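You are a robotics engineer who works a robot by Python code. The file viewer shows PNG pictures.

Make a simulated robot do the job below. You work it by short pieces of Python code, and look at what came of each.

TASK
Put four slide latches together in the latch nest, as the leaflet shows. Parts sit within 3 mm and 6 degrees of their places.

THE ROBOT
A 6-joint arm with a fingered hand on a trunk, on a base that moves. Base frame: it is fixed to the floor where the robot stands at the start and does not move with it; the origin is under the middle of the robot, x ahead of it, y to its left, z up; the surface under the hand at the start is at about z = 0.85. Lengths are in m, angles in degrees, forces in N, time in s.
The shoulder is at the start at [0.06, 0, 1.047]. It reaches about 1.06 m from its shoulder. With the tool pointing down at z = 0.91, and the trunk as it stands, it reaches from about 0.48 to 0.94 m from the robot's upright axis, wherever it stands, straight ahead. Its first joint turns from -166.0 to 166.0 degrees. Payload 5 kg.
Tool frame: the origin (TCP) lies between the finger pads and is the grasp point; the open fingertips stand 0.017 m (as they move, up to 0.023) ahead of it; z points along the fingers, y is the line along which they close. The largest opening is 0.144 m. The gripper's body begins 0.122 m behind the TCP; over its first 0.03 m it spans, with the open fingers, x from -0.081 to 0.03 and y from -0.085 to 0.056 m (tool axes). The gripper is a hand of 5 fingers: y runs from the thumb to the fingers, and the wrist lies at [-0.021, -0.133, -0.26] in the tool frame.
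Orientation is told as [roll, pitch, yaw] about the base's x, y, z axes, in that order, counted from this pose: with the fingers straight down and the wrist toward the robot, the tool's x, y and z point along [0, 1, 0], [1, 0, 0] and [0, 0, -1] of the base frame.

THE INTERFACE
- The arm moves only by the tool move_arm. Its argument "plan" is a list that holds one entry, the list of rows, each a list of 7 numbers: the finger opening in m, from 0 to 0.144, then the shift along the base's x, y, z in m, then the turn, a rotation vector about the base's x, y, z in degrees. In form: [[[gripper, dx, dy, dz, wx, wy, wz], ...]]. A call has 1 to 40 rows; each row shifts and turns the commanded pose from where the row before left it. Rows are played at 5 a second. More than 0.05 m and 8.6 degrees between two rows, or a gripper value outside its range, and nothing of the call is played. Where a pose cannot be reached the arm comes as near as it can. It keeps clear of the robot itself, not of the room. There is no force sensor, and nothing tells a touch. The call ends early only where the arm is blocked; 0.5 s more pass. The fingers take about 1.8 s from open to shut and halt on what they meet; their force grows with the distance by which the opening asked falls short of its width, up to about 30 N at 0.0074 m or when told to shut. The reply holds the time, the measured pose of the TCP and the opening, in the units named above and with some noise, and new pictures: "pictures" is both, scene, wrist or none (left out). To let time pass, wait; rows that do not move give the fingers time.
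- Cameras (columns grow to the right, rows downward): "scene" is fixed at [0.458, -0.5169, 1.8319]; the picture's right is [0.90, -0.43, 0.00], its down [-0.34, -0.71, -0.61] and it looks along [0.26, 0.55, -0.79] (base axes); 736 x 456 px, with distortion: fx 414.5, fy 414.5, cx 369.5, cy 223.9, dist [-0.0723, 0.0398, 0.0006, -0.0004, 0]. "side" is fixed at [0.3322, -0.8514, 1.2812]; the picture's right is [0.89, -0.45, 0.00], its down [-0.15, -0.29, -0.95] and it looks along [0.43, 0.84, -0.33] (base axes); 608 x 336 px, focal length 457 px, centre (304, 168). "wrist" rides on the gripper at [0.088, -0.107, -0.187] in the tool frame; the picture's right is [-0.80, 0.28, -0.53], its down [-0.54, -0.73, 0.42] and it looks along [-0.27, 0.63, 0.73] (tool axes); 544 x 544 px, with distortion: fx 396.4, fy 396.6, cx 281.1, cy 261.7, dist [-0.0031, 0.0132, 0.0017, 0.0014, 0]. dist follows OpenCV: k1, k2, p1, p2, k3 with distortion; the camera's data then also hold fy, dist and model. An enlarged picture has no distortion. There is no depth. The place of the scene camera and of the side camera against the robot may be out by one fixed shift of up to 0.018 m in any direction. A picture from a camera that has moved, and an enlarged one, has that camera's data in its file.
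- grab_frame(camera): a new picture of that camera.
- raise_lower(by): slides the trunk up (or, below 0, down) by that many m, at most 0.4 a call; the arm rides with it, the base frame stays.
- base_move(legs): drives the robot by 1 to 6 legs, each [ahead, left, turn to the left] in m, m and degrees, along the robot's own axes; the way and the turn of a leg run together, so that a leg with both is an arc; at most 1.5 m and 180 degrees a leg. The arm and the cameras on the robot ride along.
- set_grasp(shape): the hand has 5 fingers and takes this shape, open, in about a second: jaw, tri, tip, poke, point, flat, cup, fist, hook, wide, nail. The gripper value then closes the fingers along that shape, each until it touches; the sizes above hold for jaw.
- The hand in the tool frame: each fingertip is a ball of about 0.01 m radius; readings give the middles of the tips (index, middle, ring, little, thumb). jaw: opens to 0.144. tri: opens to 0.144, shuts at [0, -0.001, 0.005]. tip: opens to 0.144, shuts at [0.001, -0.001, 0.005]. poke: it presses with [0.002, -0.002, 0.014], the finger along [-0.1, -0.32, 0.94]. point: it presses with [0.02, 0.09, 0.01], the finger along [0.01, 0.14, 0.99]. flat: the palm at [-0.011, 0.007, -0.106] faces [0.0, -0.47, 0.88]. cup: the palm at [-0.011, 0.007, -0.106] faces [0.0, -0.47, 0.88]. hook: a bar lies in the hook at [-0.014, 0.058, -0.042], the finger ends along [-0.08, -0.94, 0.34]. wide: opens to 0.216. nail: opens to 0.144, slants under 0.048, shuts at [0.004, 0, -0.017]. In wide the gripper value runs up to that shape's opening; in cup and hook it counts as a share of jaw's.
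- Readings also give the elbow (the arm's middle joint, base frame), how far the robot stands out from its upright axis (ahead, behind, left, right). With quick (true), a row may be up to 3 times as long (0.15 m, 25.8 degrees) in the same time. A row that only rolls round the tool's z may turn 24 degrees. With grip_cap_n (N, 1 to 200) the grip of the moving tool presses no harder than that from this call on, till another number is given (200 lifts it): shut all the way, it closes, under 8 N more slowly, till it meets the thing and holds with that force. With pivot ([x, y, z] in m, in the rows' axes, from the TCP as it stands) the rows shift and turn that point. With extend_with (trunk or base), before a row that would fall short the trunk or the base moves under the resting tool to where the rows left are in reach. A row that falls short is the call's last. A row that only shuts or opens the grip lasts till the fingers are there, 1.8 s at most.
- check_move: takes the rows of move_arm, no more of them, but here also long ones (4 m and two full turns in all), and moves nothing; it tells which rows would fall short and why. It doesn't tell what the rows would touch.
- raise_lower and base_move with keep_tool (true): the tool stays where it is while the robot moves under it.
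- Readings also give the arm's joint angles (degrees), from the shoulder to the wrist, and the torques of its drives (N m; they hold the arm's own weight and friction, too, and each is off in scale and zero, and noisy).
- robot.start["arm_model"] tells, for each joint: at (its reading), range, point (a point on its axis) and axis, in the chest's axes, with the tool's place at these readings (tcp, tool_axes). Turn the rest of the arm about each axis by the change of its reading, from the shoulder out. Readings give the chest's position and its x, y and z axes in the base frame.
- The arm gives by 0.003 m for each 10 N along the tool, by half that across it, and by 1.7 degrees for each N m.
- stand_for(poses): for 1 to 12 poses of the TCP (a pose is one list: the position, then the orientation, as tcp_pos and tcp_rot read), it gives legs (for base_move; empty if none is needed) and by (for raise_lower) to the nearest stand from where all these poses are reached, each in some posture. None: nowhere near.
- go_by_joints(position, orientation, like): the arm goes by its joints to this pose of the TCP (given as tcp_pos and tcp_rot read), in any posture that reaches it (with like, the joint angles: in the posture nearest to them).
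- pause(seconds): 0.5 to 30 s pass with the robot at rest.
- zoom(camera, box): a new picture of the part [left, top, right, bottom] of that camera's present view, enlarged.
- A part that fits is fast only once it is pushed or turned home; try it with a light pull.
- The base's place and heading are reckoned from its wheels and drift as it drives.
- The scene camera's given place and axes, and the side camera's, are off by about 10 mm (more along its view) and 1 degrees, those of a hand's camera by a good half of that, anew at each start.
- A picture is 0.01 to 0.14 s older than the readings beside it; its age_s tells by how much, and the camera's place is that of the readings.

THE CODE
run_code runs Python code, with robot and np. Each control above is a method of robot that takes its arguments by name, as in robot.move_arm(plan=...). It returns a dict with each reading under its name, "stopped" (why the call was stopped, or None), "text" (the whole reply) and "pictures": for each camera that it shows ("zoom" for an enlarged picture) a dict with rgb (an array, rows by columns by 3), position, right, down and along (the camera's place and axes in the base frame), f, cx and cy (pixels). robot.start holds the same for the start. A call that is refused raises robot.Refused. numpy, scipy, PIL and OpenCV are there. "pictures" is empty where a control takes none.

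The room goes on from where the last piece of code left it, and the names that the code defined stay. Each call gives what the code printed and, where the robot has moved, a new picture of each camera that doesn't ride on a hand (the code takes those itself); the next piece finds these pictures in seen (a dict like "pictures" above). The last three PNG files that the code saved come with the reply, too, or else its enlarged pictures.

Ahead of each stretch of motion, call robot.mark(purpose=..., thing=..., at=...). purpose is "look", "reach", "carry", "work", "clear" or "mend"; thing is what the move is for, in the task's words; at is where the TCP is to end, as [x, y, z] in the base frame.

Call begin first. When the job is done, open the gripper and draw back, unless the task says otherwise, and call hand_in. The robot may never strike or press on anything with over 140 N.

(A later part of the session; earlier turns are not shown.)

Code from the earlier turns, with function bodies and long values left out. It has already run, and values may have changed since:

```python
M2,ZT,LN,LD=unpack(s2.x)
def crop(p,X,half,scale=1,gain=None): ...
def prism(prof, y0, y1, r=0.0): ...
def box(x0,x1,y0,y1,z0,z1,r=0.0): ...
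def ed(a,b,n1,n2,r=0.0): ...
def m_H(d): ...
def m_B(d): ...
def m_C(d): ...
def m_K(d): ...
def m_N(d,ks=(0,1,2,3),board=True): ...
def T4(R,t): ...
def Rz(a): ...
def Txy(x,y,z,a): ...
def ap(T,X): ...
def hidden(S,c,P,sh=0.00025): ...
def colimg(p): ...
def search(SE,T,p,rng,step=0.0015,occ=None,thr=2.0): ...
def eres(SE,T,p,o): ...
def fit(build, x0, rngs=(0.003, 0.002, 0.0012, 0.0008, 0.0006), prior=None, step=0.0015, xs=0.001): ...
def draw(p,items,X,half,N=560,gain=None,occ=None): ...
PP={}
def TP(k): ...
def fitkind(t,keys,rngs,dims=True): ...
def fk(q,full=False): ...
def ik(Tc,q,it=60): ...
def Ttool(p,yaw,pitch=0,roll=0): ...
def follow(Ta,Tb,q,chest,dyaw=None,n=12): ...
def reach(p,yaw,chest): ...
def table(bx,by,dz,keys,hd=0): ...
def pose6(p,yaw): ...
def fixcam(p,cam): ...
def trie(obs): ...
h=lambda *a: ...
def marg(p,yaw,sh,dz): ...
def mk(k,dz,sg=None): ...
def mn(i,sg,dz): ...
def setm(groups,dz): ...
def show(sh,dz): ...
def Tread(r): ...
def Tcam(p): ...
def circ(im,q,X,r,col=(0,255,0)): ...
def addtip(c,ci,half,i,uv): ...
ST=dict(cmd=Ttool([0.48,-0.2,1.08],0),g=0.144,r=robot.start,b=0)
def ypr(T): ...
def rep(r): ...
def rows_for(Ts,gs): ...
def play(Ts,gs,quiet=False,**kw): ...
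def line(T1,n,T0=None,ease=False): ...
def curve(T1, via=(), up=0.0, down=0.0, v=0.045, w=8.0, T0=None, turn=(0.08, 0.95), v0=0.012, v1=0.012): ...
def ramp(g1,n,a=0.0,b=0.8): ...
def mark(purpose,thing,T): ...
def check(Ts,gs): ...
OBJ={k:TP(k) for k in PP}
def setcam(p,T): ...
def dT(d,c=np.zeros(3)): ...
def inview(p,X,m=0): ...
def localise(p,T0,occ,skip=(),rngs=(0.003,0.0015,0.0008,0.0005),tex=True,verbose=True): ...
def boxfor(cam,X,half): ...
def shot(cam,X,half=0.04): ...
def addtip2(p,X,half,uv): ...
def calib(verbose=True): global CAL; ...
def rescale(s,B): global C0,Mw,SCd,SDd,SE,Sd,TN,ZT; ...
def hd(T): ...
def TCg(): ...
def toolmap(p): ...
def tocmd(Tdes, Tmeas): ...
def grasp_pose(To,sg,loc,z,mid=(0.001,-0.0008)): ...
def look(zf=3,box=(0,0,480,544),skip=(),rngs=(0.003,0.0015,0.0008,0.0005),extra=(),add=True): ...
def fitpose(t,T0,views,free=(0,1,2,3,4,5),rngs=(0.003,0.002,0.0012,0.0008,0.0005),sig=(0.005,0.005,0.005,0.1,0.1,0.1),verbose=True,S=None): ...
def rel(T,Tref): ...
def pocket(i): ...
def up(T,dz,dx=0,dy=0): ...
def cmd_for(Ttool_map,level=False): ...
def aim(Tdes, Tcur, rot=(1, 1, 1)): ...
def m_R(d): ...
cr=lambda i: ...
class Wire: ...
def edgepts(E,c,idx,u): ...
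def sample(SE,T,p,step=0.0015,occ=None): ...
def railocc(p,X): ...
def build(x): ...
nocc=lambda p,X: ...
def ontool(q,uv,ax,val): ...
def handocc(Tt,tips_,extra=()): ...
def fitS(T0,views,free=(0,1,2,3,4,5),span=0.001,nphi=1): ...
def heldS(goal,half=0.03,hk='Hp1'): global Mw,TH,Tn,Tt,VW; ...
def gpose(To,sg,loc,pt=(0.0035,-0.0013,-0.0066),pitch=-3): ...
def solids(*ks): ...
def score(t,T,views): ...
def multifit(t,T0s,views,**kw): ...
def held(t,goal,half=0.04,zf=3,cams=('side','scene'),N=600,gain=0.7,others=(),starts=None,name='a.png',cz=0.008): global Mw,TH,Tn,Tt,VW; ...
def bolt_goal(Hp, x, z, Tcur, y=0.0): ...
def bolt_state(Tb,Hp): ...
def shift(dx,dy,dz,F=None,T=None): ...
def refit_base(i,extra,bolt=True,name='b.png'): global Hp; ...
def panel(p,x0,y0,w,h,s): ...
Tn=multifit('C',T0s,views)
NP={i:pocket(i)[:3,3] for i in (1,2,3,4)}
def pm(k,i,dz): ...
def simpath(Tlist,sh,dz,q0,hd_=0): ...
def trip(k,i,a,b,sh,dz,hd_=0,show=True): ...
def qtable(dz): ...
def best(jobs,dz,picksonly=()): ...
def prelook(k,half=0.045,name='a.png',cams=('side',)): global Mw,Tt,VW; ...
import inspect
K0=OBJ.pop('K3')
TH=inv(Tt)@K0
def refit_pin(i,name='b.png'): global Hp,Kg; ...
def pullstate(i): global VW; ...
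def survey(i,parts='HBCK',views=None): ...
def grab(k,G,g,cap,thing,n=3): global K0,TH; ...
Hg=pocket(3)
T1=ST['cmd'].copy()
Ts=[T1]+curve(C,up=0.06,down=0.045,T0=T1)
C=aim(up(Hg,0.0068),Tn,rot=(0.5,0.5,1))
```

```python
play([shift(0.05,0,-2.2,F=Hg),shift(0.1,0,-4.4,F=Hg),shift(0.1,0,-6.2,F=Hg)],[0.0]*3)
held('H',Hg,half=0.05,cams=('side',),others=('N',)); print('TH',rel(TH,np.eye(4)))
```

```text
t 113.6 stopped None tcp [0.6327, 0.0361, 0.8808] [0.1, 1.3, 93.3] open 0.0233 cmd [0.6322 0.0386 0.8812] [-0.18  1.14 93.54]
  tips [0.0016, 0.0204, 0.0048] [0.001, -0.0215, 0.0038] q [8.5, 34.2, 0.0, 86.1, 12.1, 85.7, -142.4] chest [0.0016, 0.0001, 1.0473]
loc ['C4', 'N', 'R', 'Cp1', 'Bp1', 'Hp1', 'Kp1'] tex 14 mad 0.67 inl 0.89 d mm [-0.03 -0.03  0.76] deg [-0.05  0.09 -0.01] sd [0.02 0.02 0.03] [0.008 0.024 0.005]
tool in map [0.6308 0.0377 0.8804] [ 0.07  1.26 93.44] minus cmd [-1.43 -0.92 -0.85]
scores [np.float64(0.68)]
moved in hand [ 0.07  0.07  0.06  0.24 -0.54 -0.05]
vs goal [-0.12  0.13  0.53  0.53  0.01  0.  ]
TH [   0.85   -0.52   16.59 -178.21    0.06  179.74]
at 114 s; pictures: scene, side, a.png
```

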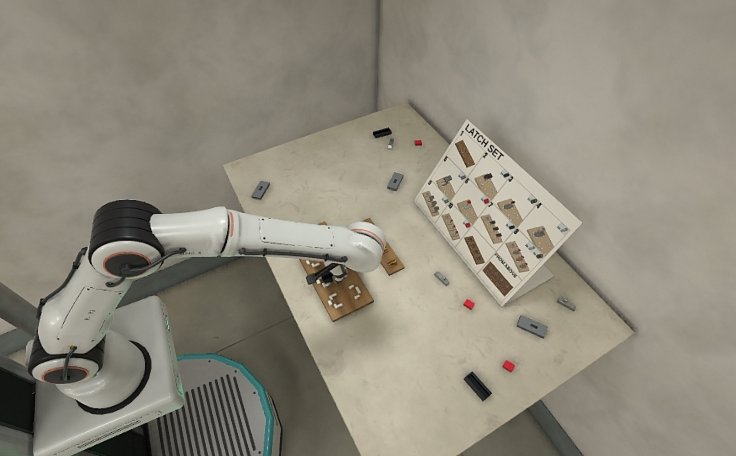

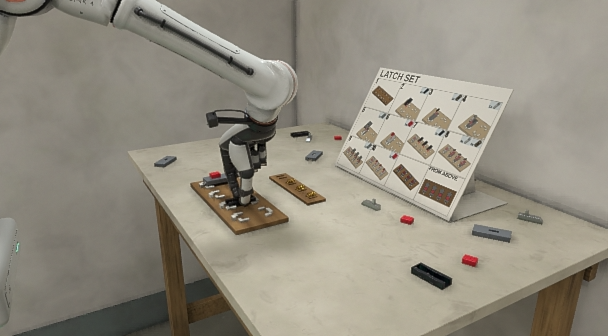

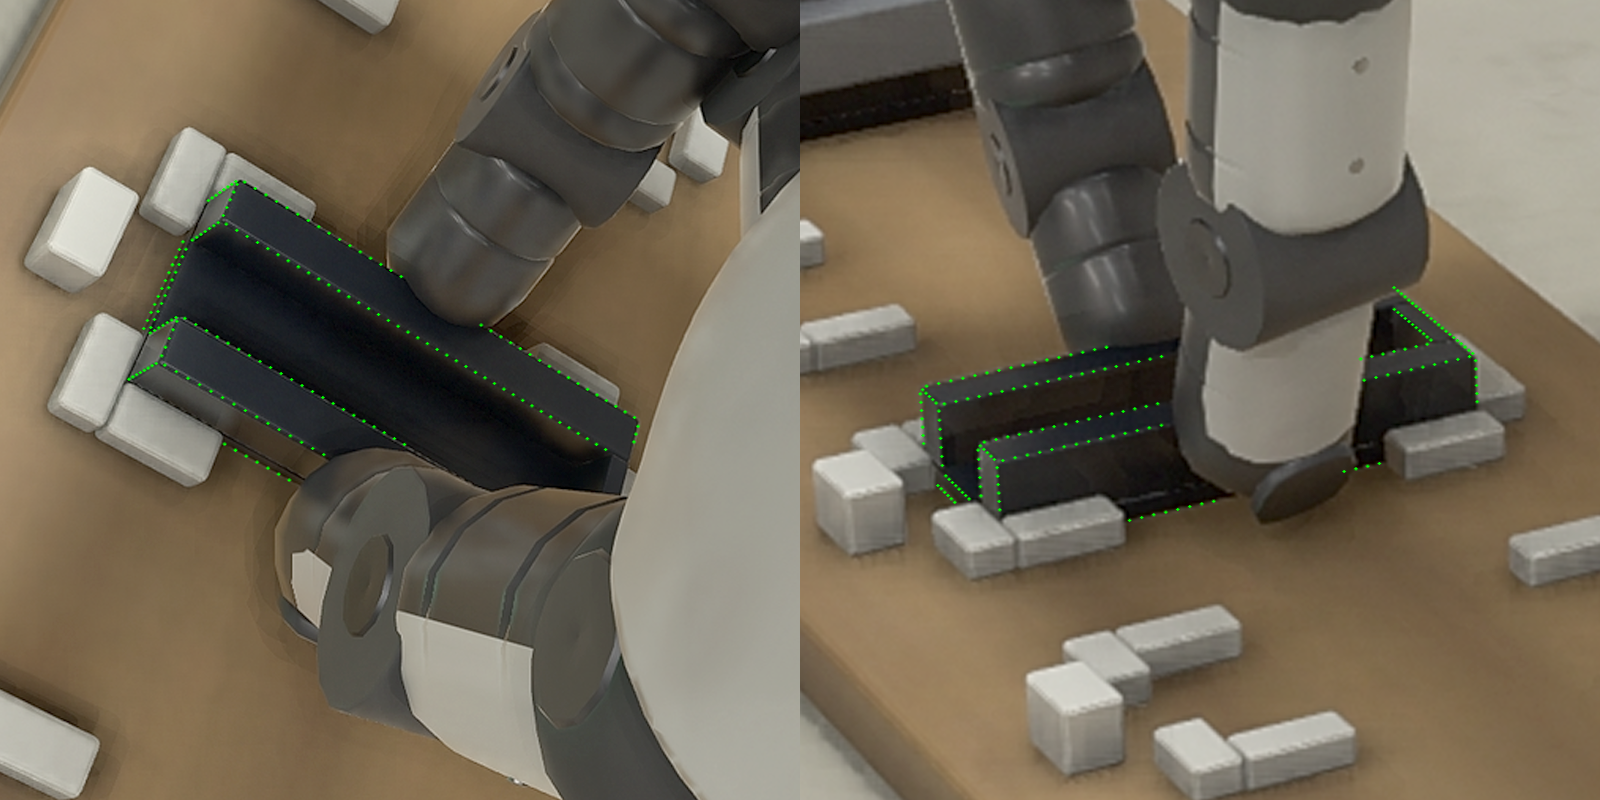

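```python
mark('clear','housing',shift(0,0,25,F=Hg))
play([ST['cmd']],[0.038]); OBJ['Hp3']=T4(Hg[:3,:3],ap(Hg,[-0.0001,0.0001,0.0001]))
for sh in ((0.06,0),(0.33,0.13),(0.30,0.10),(0.27,0.13)):
    print(sh,'H2 pick',marg(PP['H2'],11.5,np.array(sh),0),'place4-',marg(NP[4],-86.3,np.array(sh),0),'H4 pick',marg(PP['H4'],87.5,np.array(sh),0),'place2+',marg(NP[2],93.7,np.array(sh),0))
def lean(G,a,c=(0.0005,0,0.005)):
    return G@dT([0,0,0,0,np.radians(a),0],np.array(c))
G=grasp_pose(OBJ['H2'],-90,(0.0005,0),ZT+0.0168,mid=(0.0008,-0.001))
for a in (0,-4,-6,4,6):
    C=cmd_for(lean(G,a)); Cu=shift(0,0,20,F=Hg); Ts=[Cu]+curve(C,up=0.03,down=0.04,T0=Cu)
    r=robot.check_move(plan=rows_for(Ts,[0.046]*len(Ts))) if False else None
    print(a,ypr(C).round(1),len(Ts)); check(Ts,[0.046]*len(Ts))
```

```text
t 115.1 stopped None tcp [0.6327, 0.0361, 0.8809] [0.1, 1.4, 93.3] open 0.0441 cmd [0.6322 0.0386 0.8812] [-0.18  1.14 93.54]
  tips [0.0009, 0.0337, 0.0049] [-0.0005, -0.0315, 0.0034] q [8.6, 34.2, 0.0, 86.1, 12.1, 85.7, -142.4] chest [0.0016, 0.0001, 1.0473]
(0.06, 0) H2 pick [-0.4657] place4- [27.7857] H4 pick [-30.] place2+ [22.5565]
(0.33, 0.13) H2 pick [18.962] place4- [-6.4869] H4 pick [6.4911] place2+ [6.4833]
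(0.3, 0.1) H2 pick [19.6704] place4- [3.2233] H4 pick [-10.] place2+ [9.7905]
(0.27, 0.13) H2 pick [15.1803] place4- [8.3426] H4 pick [-10.] place2+ [8.6796]
0 [ 0.   0.  11.5] 15
-4 [-4.   0.  11.5] 15
-6 [-6.   0.  11.5] 15
4 [ 4.   0.  11.5] 15
would fall short: row 14 (row 14: the arm is stretched; short by 0.016 m and 2.0 degrees; no clear posture reaches the last pose from here; it does with the base 0.1 m ahead and 0.0 to the left; it does with the tool turned by [-8.0, -12.0, -1.0] degrees about the base axes; with extend_with the robot looks for a place from which the rows are in reach)
fingertips at the last pose, as now bent (base frame): [[0.853, -0.368, 0.863], [0.818, -0.393, 0.936], [0.819, -0.416, 0.946], [0.821, -0.434, 0.952], [0.79, -0.381, 0.864]]
6 [ 6.   0.  11.5] 15
would fall short: row 14 (row 14: the arm is stretched; short by 0.029 m and 3.0 degrees; no clear posture reaches the last pose from here; it does with the base 0.1 m ahead and 0.0 to the left; it does with the tool turned by [6.0, -29.0, -3.0] degrees about the base axes; with extend_with the robot looks for a place from which the rows are in reach)
fingertips at the last pose, as now bent (base frame): [[0.852, -0.368, 0.863], [0.818, -0.395, 0.936], [0.82, -0.419, 0.944], [0.821, -0.437, 0.95], [0.79, -0.381, 0.864]]
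at 115 s; pictures: scene, side
```

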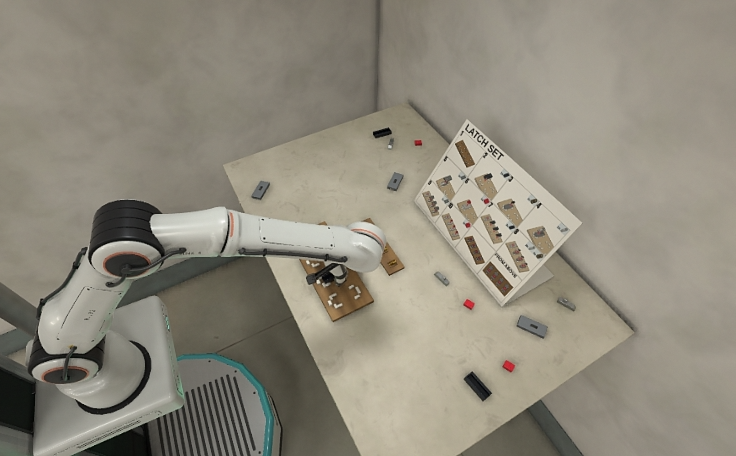

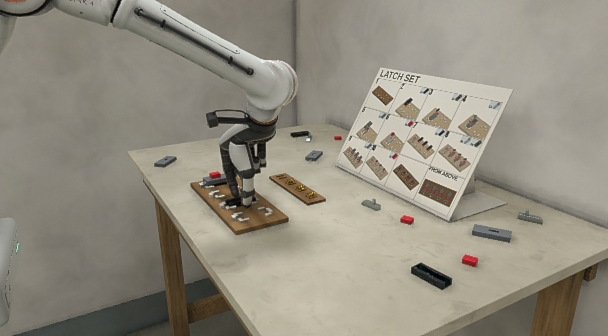

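```python
def gH2(): return lean(grasp_pose(OBJ['H2'],-90,(0.0005,0),ZT+0.0168,mid=(0.0008,-0.001)),-5)
G=gH2(); C=cmd_for(G); C[:3,3]+=[0.001,0,0.022]
Cu=shift(0,0,20,F=Hg); Ts=[shift(0,0,8,F=Hg),Cu]+curve(C,up=0.03,down=0.025,T0=Cu,v0=0.025)
print(np.array([np.r_[T[:3,3],ypr(T)] for T in Ts]).round(3))
play(Ts[:2],[0.038]*2,quiet=True) if False else None
mark('reach','housing',cmd_for(G))
play(Ts,[0.038]*2+[0.046]*(len(Ts)-2))
survey(3)
prelook('H2')
```

```text
[[ 0.632  0.039  0.889 -0.183  1.137 93.542]
 [ 0.632  0.039  0.901 -0.183  1.137 93.542]
 [ 0.64   0.021  0.92  -0.183  1.137 93.542]
 [ 0.658 -0.016  0.925 -0.486  1.066 88.391]
 [ 0.675 -0.054  0.926 -0.926  0.962 80.895]
 [ 0.691 -0.088  0.926 -1.371  0.857 73.309]
 [ 0.705 -0.12   0.925 -1.817  0.752 65.723]
 [ 0.719 -0.15   0.924 -2.262  0.646 58.137]
 [ 0.733 -0.18   0.923 -2.708  0.541 50.55 ]
 [ 0.747 -0.211  0.922 -3.153  0.436 42.964]
 [ 0.762 -0.242  0.92  -3.598  0.331 35.378]
 [ 0.777 -0.275  0.919 -4.044  0.226 27.792]
 [ 0.793 -0.31   0.916 -4.489  0.121 20.215]
 [ 0.808 -0.343  0.911 -4.842  0.037 14.195]
 [ 0.819 -0.365  0.904 -5.     0.    11.508]
 [ 0.822 -0.372  0.891 -5.     0.    11.508]]
t 119.7 stopped None tcp [0.8212, -0.3743, 0.8903] [-5.1, 0.1, 11.4] open 0.0474 cmd [ 0.8219 -0.3722  0.8913] [-5.    0.   11.51]
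  tips [-0.0002, 0.0329, 0.0059] [0.0001, -0.0333, 0.0043] q [32.3, 62.7, 0.0, 35.7, 10.1, 62.7, -73.1] chest [0.0017, -0.0012, 1.0466]
Hp3 [0.16 0.02 0.1  0.   0.   0.14] score 0.76
loc ['B3', 'C2', 'K1', 'K2'] tex 56 mad 0.47 inl 0.99 d mm [-0.8  -0.63  0.02] deg [-0.1  -0.02 -0.06] sd [0.06 0.04 0.08] [0.023 0.013 0.01 ]
tool in map [ 0.8221 -0.3731  0.8907] [-4.98  0.02 11.46] minus cmd [ 0.14 -0.86 -0.56]
H2 moved [ 0.02 -0.02  0.    0.    0.    0.08] score 0.80
at 120 s; pictures: scene, side, a.png
```

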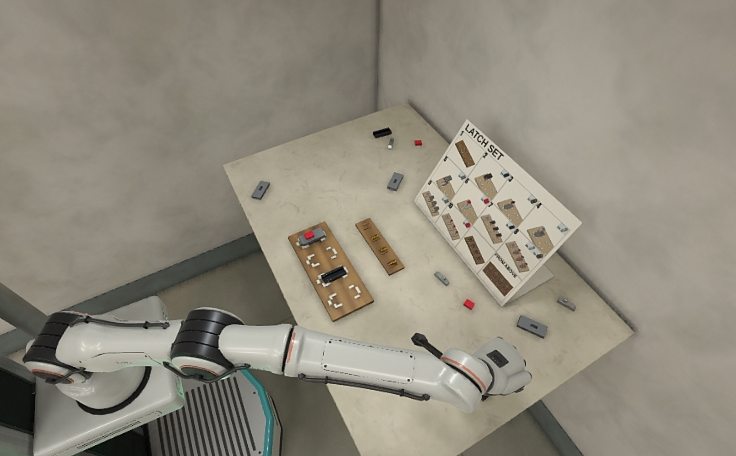

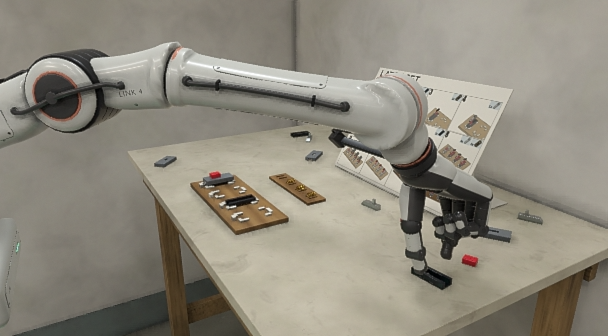

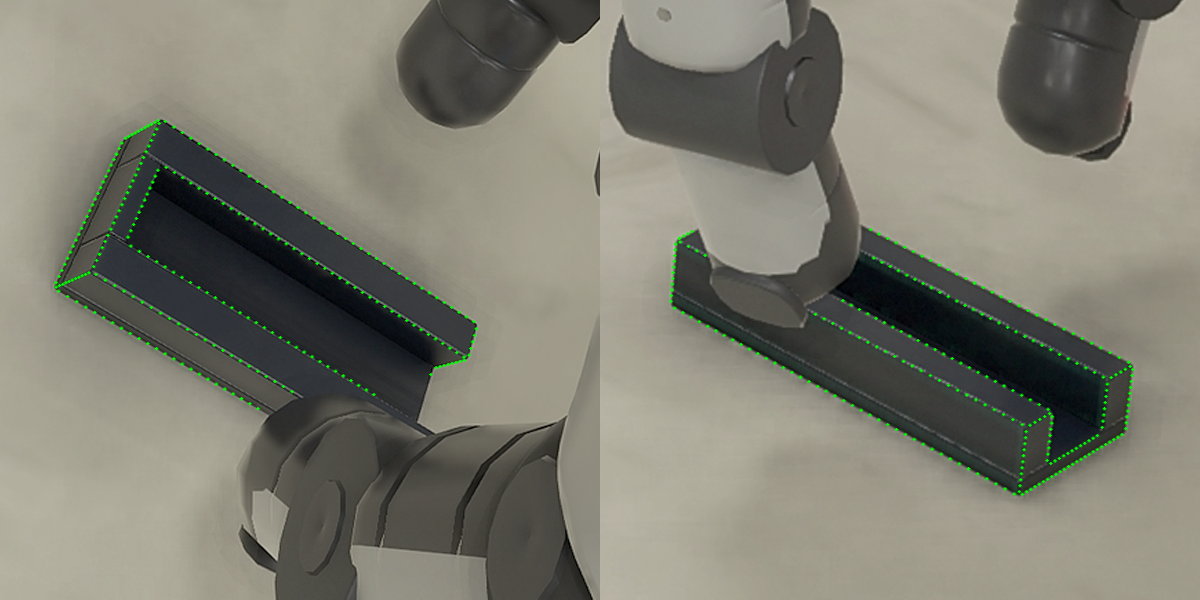

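```python
G=gH2(); grab('H2',G,0.046,10,'housing')
held('H',K0,half=0.05,cams=('side',)); print('TH',rel(TH,np.eye(4)))
Hg=pocket(4)
C=aim(up(Hg,0.012),Tn,rot=(0.5,0.5,1)); C[:3,3]+=[0.0008,0,0]; print(C[:3,3],ypr(C))
T1=ST['cmd'].copy(); T1[2,3]+=0.007
Ts=[T1]+curve(C,up=0.05,down=0.04,T0=T1); print(np.array([np.r_[T[:3,3],ypr(T)] for T in Ts]).round(3))
check(Ts,[0]*len(Ts))
```

```text
t 122.2 stopped None tcp [0.8197, -0.3736, 0.8687] [-5.1, 0.0, 11.4] open 0.0188 cmd [ 0.8198 -0.3721  0.8688] [-5.    0.   11.51]
  tips [0.0009, 0.0183, 0.0065] [0.0002, -0.0251, 0.0047] q [32.4, 62.6, 0.0, 38.9, 12.4, 59.3, -74.0] chest [0.0016, -0.0011, 1.0466]
loc ['B3', 'C2', 'K1', 'K2'] tex 46 mad 0.47 inl 0.99 d mm [ 0.96  0.78 -0.8 ] deg [-0.08  0.03  0.02] sd [0.08 0.04 0.09] [0.022 0.013 0.012]
tool in map [ 0.8202 -0.3727  0.8689] [-4.98 -0.09 11.46] minus cmd [ 0.42 -0.54  0.09]
scores [np.float64(0.72)]
moved in hand [-0.28  1.63 -0.69  0.26  0.22  0.23]
vs goal [-0.02  1.26 -0.05  0.17  0.2   0.1 ]
TH [   1.11   -2.63   17.49 -179.76    4.78   -0.23]
[ 0.6355 -0.0353  0.8927] [ -4.8976  -0.0835 -86.4814]
[[  0.82   -0.372   0.876  -5.      0.     11.508]
 [  0.819  -0.37    0.893  -5.      0.     11.508]
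 [  0.807  -0.349   0.912  -4.997  -0.002   8.617]
 [  0.791  -0.32    0.92   -4.989  -0.009   1.021]
 [  0.777  -0.294   0.924  -4.981  -0.015  -6.575]
 [  0.764  -0.27    0.926  -4.973  -0.022 -14.171]
 [  0.751  -0.247   0.927  -4.965  -0.028 -21.767]
 [  0.739  -0.225   0.929  -4.957  -0.035 -29.363]
 [  0.727  -0.203   0.929  -4.949  -0.041 -36.959]
 [  0.715  -0.181   0.929  -4.941  -0.048 -44.555]
 [  0.703  -0.159   0.929  -4.933  -0.054 -52.151]
 [  0.691  -0.136   0.929  -4.926  -0.061 -59.747]
 [  0.677  -0.112   0.928  -4.918  -0.067 -67.343]
 [  0.663  -0.086   0.926  -4.91   -0.074 -74.939]
 [  0.648  -0.058   0.92   -4.902  -0.08  -82.359]
 [  0.637  -0.038   0.908  -4.898  -0.083 -86.481]
 [  0.636  -0.035   0.893  -4.898  -0.083 -86.481]]
at 122 s; pictures: scene, side, a.png
```

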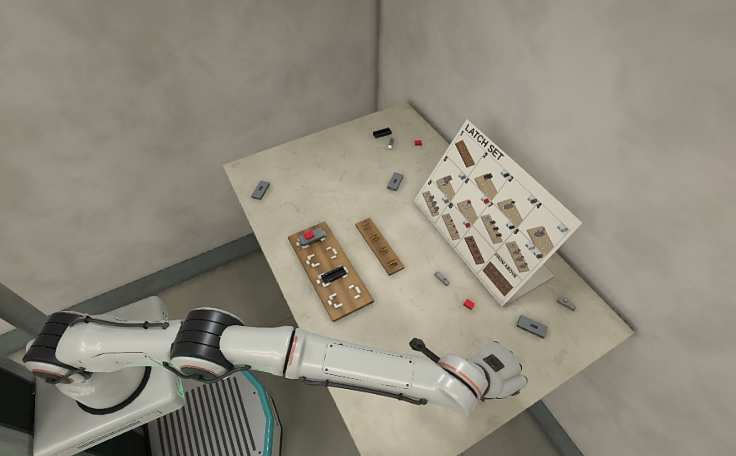

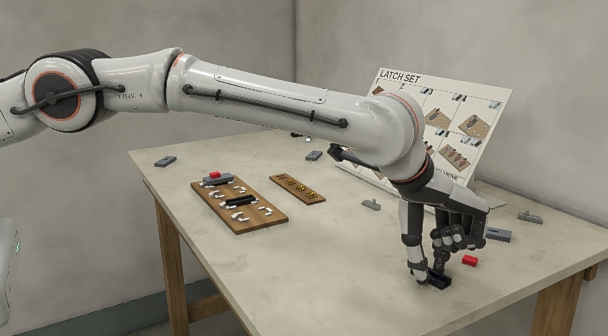

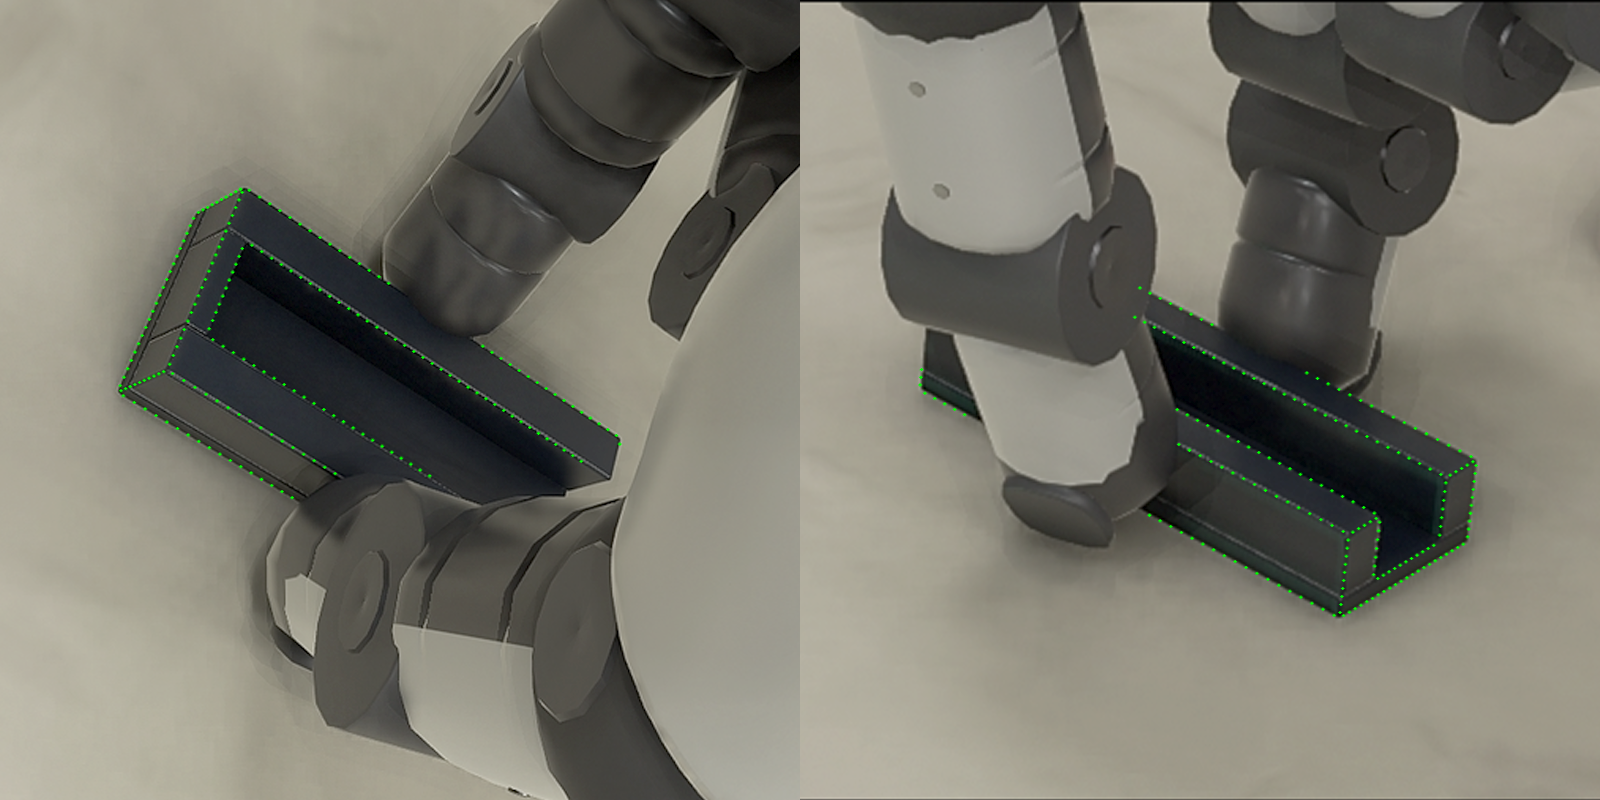

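```python
mark('carry','housing',shift(0,0,-12,F=Hg,T=C))
play(Ts,[0.0]*len(Ts))
held('H',Hg,half=0.05,cams=('side','scene'),starts=[[0,0,0,0,0.08,0],[0,0,0,0,-0.08,0]]); print('TH',rel(TH,np.eye(4)))
```

```text
t 126.8 stopped None tcp [0.6344, -0.0374, 0.8909] [-5.2, -0.1, -86.7] open 0.019 cmd [ 0.6355 -0.0353  0.8927] [ -4.9   -0.08 -86.48]
  tips [0.0009, 0.0183, 0.0065] [0.0, -0.0224, 0.005] q [-9.6, 29.3, 0.0, 92.5, -63.3, 86.0, 86.2] chest [0.0018, -0.0005, 1.0469]
loc ['N', 'Hp3'] tex 90 mad 1.07 inl 0.86 d mm [0.37 1.74 1.01] deg [ 0. -0. -0.] sd [0.03 0.02 0.05] [0.015 0.019 0.011]
tool in map [ 0.6347 -0.0364  0.8919] [ -5.28  -0.   -86.56] minus cmd [-0.87 -1.15 -0.8 ]
scores [np.float64(0.55), np.float64(0.55), np.float64(0.55)]
moved in hand [ 0.47 -1.08 -0.08 -3.2  -0.08  0.82]
vs goal [-0.18 -1.6  11.03 -2.94  0.42  0.79]
TH [  1.59  -1.55  17.53 176.97   4.86  -1.06]
at 127 s; pictures: scene, side, a.png
```

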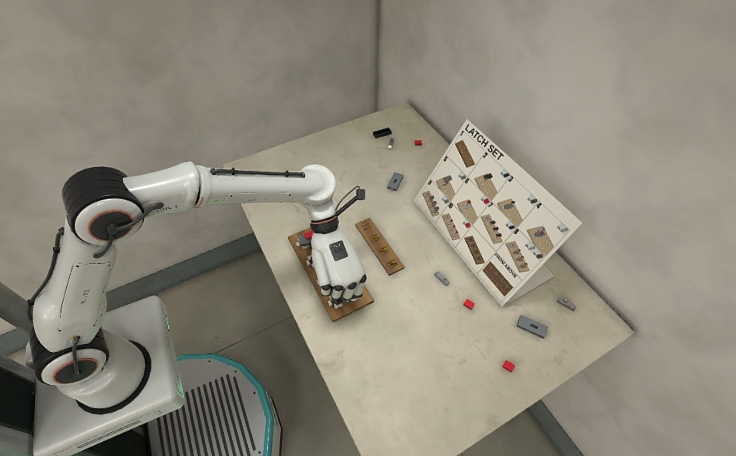

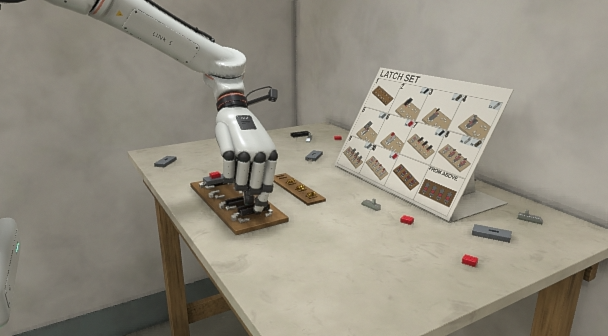

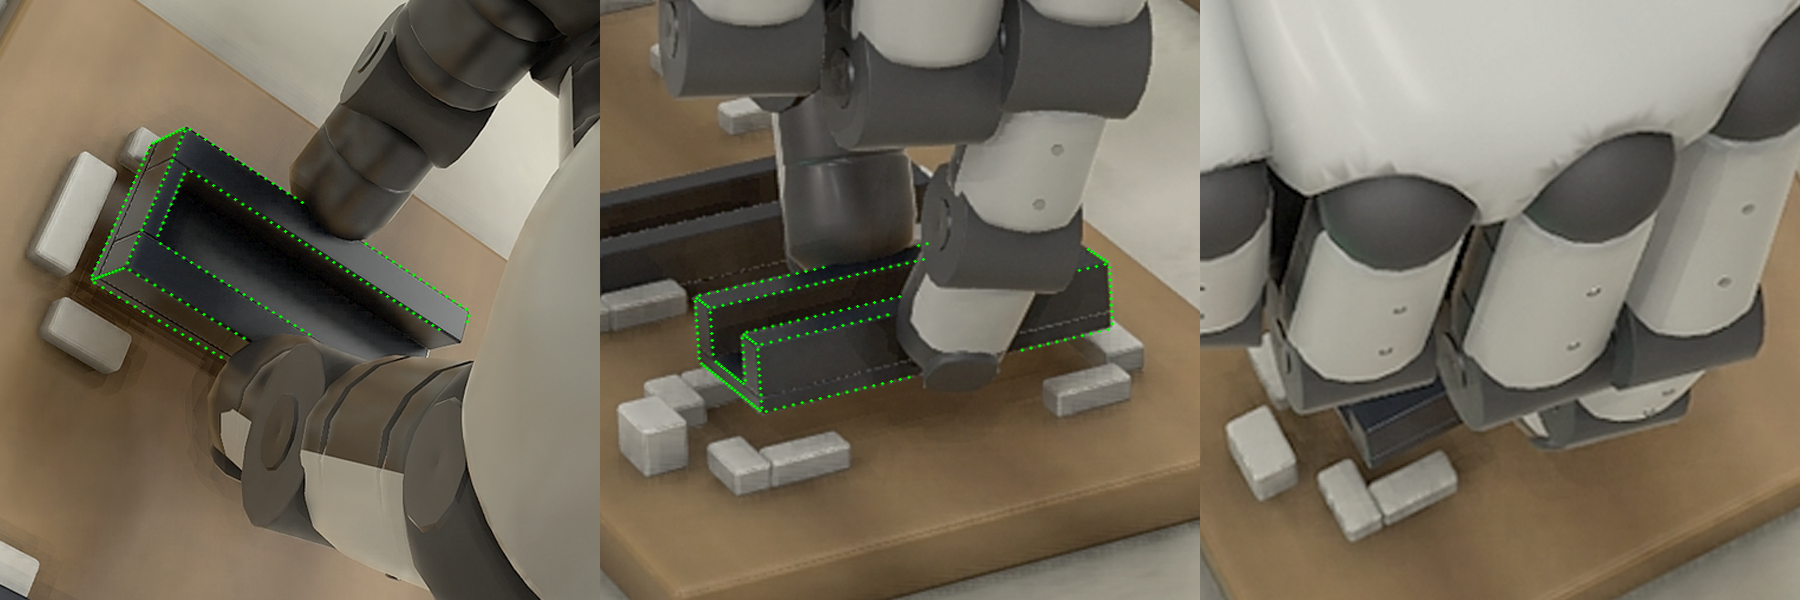

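```python
C=aim(up(Hg,0.0072),Tn,rot=(0.5,0.5,1)); 
play(line(C,2),[0.0]*2)
held('H',Hg,half=0.05,cams=('side',)); print('TH',rel(TH,np.eye(4)))
```

```text
t 127.8 stopped None tcp [0.6347, -0.0356, 0.8869] [-4.5, 1.4, -87.6] open 0.0198 cmd [ 0.6356 -0.0341  0.8889] [ -4.71   1.39 -87.28]
  tips [0.0009, 0.0183, 0.0065] [0.0006, -0.023, 0.0047] q [-9.0, 29.1, 0.0, 92.9, -61.6, 84.6, 87.0] chest [0.0017, -0.0006, 1.0469]
loc ['N', 'Hp3'] tex 88 mad 1.15 inl 0.82 d mm [0.13 0.42 0.72] deg [ 0.14  0.12 -0.03] sd [0.03 0.02 0.05] [0.017 0.023 0.011]
tool in map [ 0.6346 -0.0353  0.8879] [ -4.65   1.43 -87.4 ] minus cmd [-0.95 -1.23 -0.93]
scores [np.float64(0.61)]
moved in hand [ 0.32  0.16  0.16  0.88 -0.36 -1.2 ]
vs goal [ 0.37  0.07  7.23 -0.64 -0.63 -1.23]
TH [  1.89  -1.72  17.35 177.94   5.28   0.12]
at 128 s; pictures: scene, side, a.png
```

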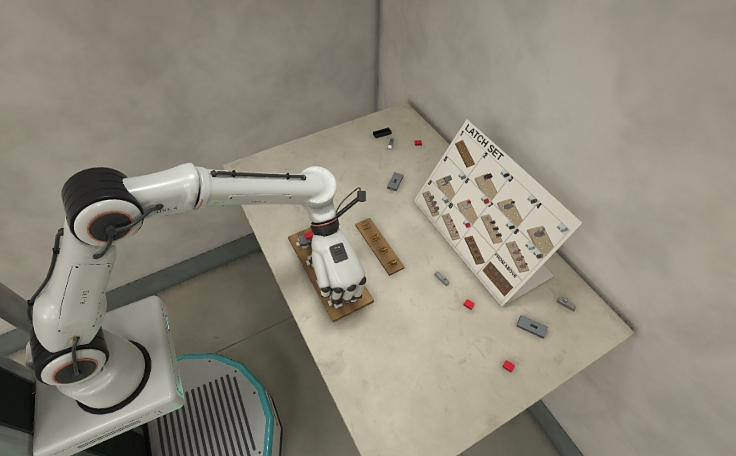

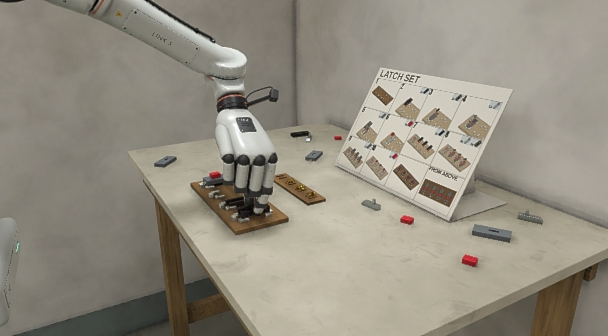

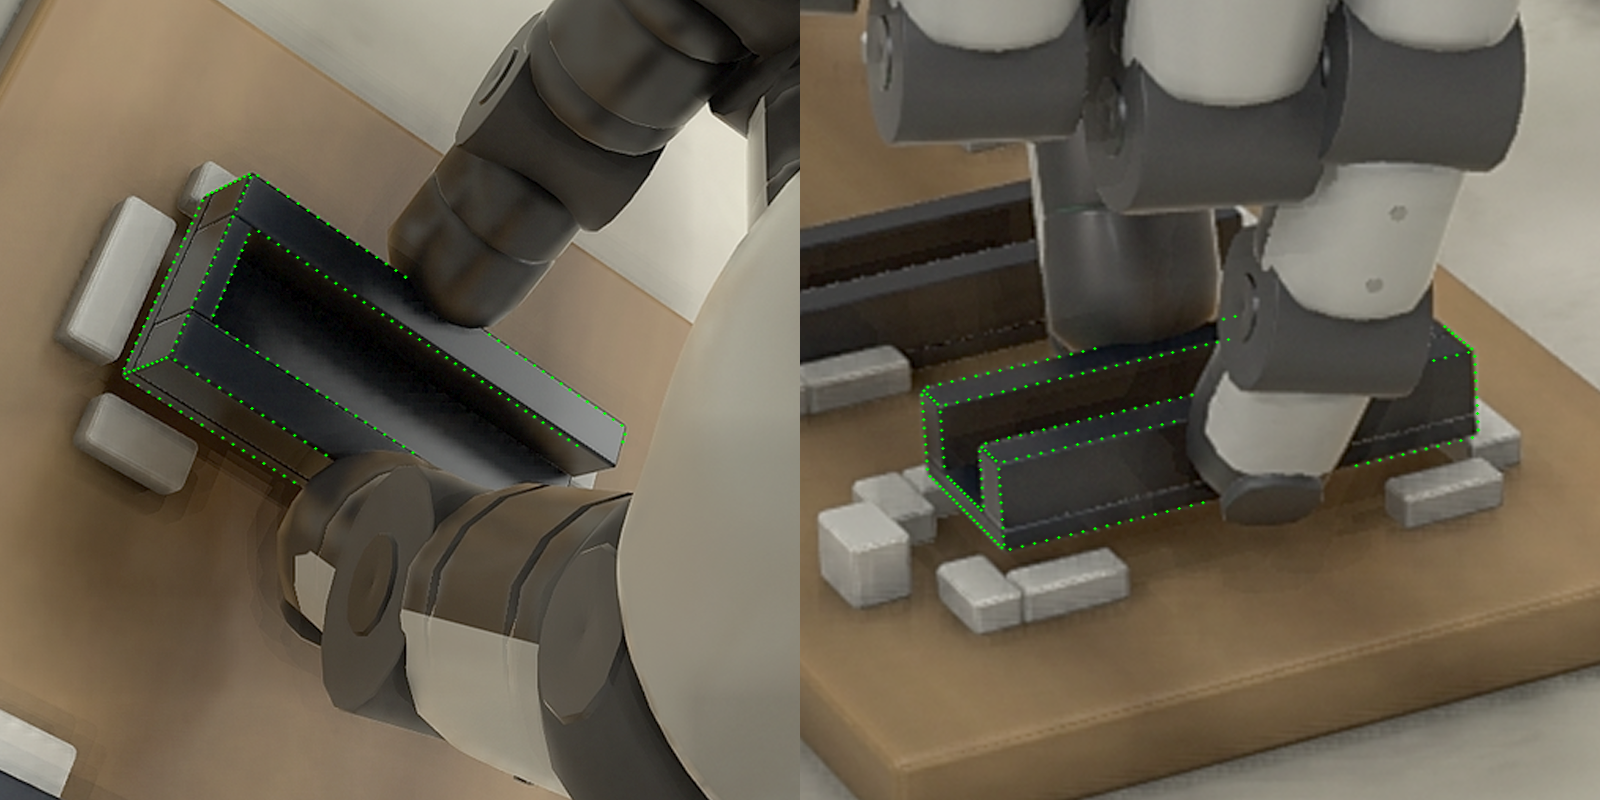

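```python
C1=aim(up(Hg,0.0062),Tn,rot=(0,0,0.85)); C2=shift(0,0,-2.5,F=Hg,T=C1); C3=shift(0,0,-5.0,F=Hg,T=C1)
play([C1,C2,C3],[0.0]*3)
held('H',Hg,half=0.05,cams=('side',),others=('N',),starts=[[0,0,0.003,0.1,0,0],[0,0,0.003,-0.1,0,0]]); print('TH',rel(TH,np.eye(4)))
```

```text
t 128.8 stopped None tcp [0.6344, -0.0366, 0.8809] [-4.8, 1.3, -86.6] open 0.0198 cmd [ 0.6352 -0.0342  0.8828] [ -4.71   1.39 -86.23]
  tips [0.0009, 0.0183, 0.0065] [0.0006, -0.023, 0.0047] q [-9.0, 29.2, 0.0, 93.6, -61.5, 83.2, 87.3] chest [0.0018, -0.0005, 1.0469]
loc ['N', 'Hp3'] tex 95 mad 1.08 inl 0.85 d mm [0.3  0.44 0.47] deg [0.06 0.09 0.09] sd [0.02 0.02 0.04] [0.021 0.021 0.01 ]
tool in map [ 0.6346 -0.0356  0.8818] [ -4.76   1.37 -86.37] minus cmd [-0.67 -1.41 -1.06]
scores [np.float64(0.58), np.float64(0.44), np.float64(0.43)]
moved in hand [-0.08 -0.24  0.03 -0.55  0.23  0.26]
vs goal [ 0.14 -0.46  1.1  -1.24 -0.29  0.05]
TH [  1.8   -1.49  17.32 177.37   5.04  -0.13]
at 129 s; pictures: scene, side, a.png
```

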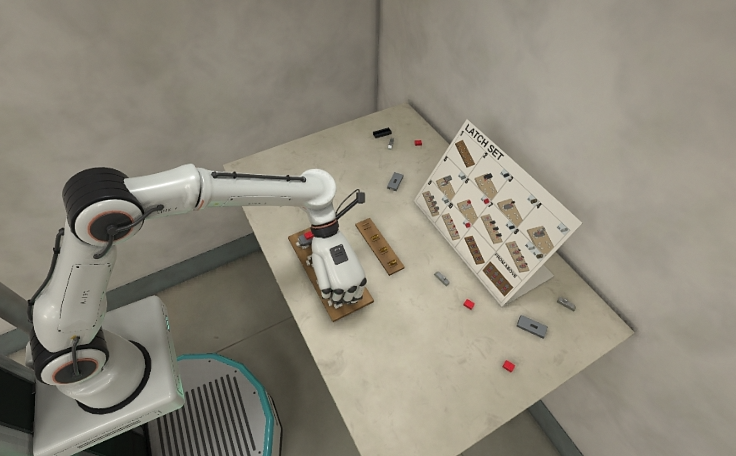

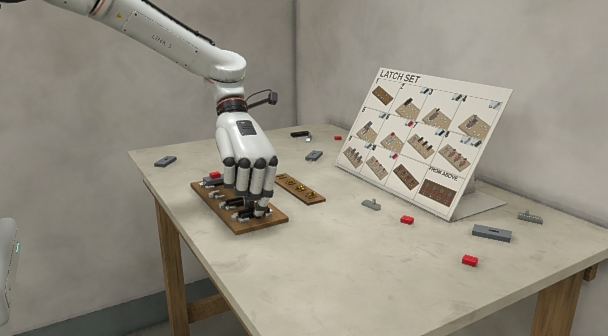

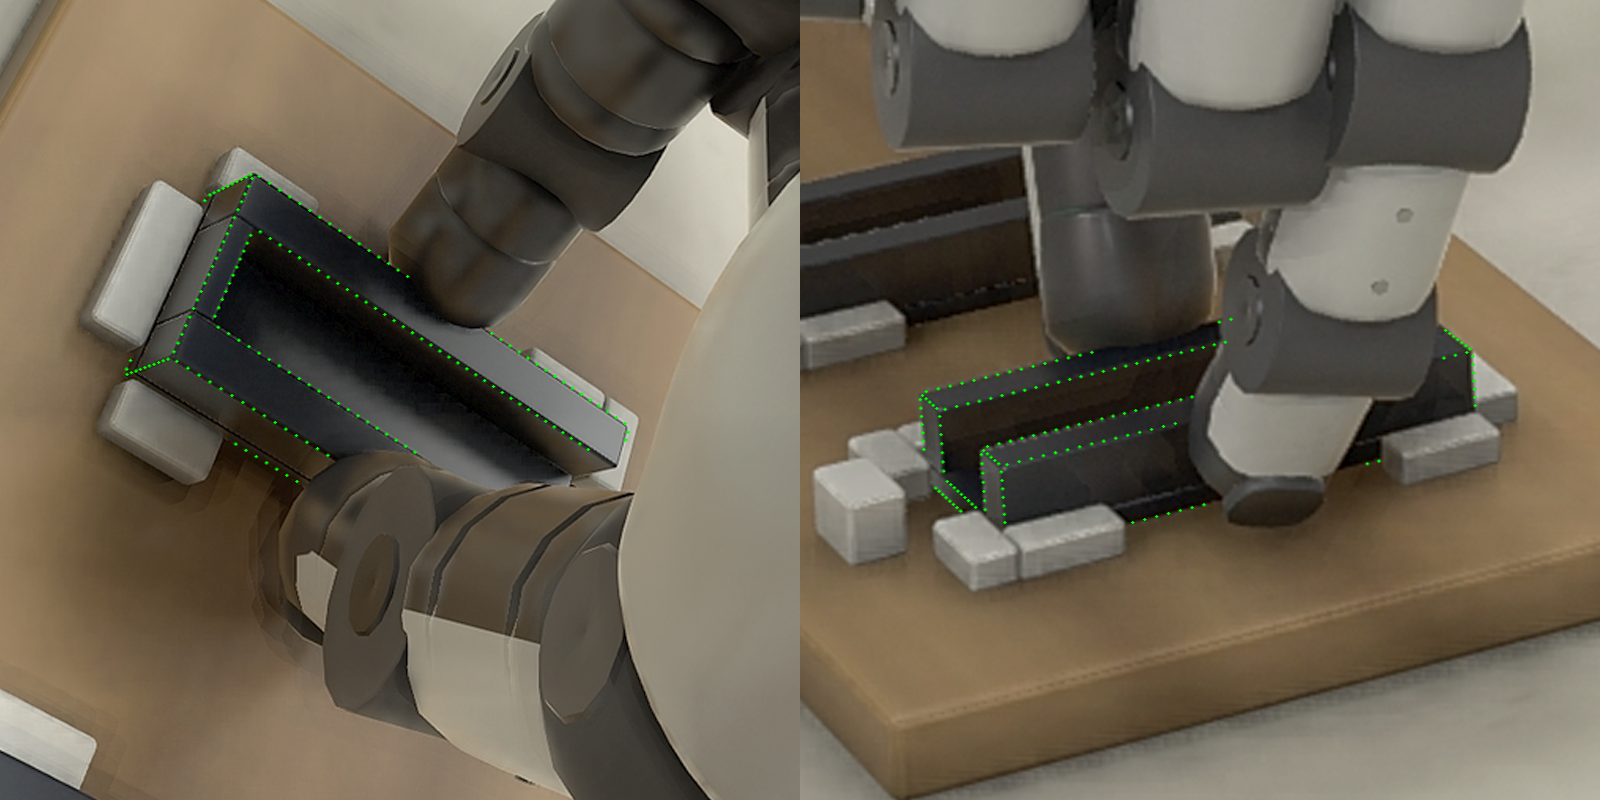

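```python
Cd=shift(0,0.2,-0.8,F=Hg)
play([Cd],[0.0],quiet=True)
mark('clear','housing',shift(0,0,25,F=Hg))
play([Cd],[0.036]); OBJ['Hp4']=T4(Hg[:3,:3],ap(Hg,[0.0001,-0.0003,0.0001]))
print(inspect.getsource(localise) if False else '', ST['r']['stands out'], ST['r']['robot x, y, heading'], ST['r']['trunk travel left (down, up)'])
def m(p,yaw,sh): return float(marg(p,yaw,np.array(sh),0)[0])
def npos(i,x): return ap(pocket(i),[x,0,0])
for sh in ((0.33,0.13),(0.325,0.13),(0.325,0.15),(0.325,0.17),(0.31,0.15),(0.31,0.17),(0.325,0.11)):
    print(sh,'H4 %.0f p2+ %.0f | spring pick+ %s pick- %s | place+ %s place- %s | B4 %.0f K4 %.0f'%(m(PP['H4'],87.5,sh),m(NP[2],93.7,sh),[round(m(PP['S%d'%i],93.7,sh)) for i in (2,3,4)],[round(m(PP['S%d'%i],-86.3,sh)) for i in (2,3,4)],
      [round(m(npos(i,0.022),93.7,sh)) for i in (2,3,4)],[round(m(npos(i,0.015),-86.3,sh)) for i in (2,3,4)],m(PP['B4'],-38.5,sh),m(PP['K4'],68.4,sh)))
for sh in ((0.33,-0.16),(0.34,-0.16),(0.32,-0.17),(0.33,-0.19),(0.32,-0.2),(0.34,-0.2),(0.30,-0.2)):
    print(sh,'pick',{k:round(m(PP[k],PP[k][2]+s,sh)) for k,s in (('B2',90),('B3',-90),('C2',-90),('C3',-90),('C4',90),('K1',90),('K2',90))},'place+',[round(m(npos(i,-0.008),93.7,sh)) for i in (2,3,4)],'place-',[round(m(npos(i,-0.008),-86.3,sh)) for i in (2,3,4)],'spring+',[round(m(npos(i,0.022),93.7,sh)) for i in (3,4)])
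```

```text
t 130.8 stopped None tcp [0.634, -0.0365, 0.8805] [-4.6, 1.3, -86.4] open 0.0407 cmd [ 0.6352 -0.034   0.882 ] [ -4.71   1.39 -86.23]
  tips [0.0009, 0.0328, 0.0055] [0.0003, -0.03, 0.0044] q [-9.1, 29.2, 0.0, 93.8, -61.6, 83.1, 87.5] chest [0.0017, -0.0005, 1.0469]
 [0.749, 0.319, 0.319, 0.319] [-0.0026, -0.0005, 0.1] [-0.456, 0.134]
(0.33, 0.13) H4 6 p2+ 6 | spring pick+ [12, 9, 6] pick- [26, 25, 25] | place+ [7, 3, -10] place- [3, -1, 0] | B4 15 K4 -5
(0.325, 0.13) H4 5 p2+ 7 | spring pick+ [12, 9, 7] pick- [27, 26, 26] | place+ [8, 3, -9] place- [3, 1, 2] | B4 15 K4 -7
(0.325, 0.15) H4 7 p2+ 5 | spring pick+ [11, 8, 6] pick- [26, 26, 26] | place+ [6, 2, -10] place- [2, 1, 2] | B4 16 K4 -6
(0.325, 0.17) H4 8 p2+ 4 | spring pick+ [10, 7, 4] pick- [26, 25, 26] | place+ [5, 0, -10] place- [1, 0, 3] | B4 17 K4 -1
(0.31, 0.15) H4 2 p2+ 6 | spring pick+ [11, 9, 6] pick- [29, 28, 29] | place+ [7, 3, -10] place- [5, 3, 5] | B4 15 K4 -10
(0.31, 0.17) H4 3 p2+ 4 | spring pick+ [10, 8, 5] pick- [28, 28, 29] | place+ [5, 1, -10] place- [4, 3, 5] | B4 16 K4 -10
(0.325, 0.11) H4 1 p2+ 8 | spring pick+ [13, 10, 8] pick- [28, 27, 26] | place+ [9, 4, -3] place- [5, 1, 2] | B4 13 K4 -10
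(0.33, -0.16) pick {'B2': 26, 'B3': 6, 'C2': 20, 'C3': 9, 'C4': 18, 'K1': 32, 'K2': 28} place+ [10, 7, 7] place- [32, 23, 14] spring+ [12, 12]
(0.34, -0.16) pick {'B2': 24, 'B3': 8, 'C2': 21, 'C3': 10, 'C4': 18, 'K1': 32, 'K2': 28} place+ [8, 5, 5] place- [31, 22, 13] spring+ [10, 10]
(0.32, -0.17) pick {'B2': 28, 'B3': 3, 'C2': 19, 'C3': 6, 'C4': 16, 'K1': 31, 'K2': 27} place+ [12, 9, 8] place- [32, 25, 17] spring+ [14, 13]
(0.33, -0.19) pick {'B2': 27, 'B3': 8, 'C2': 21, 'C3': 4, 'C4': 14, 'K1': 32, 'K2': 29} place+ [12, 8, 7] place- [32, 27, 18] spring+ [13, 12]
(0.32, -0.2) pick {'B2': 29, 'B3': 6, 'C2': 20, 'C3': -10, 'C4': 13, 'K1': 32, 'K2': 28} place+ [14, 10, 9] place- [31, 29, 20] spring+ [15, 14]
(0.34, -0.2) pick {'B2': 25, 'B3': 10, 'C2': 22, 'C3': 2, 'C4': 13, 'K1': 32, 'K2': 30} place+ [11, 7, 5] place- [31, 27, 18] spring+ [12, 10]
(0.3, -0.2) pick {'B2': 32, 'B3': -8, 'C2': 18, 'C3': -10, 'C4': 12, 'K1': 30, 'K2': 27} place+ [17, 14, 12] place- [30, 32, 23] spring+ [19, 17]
at 131 s; pictures: scene, side
```

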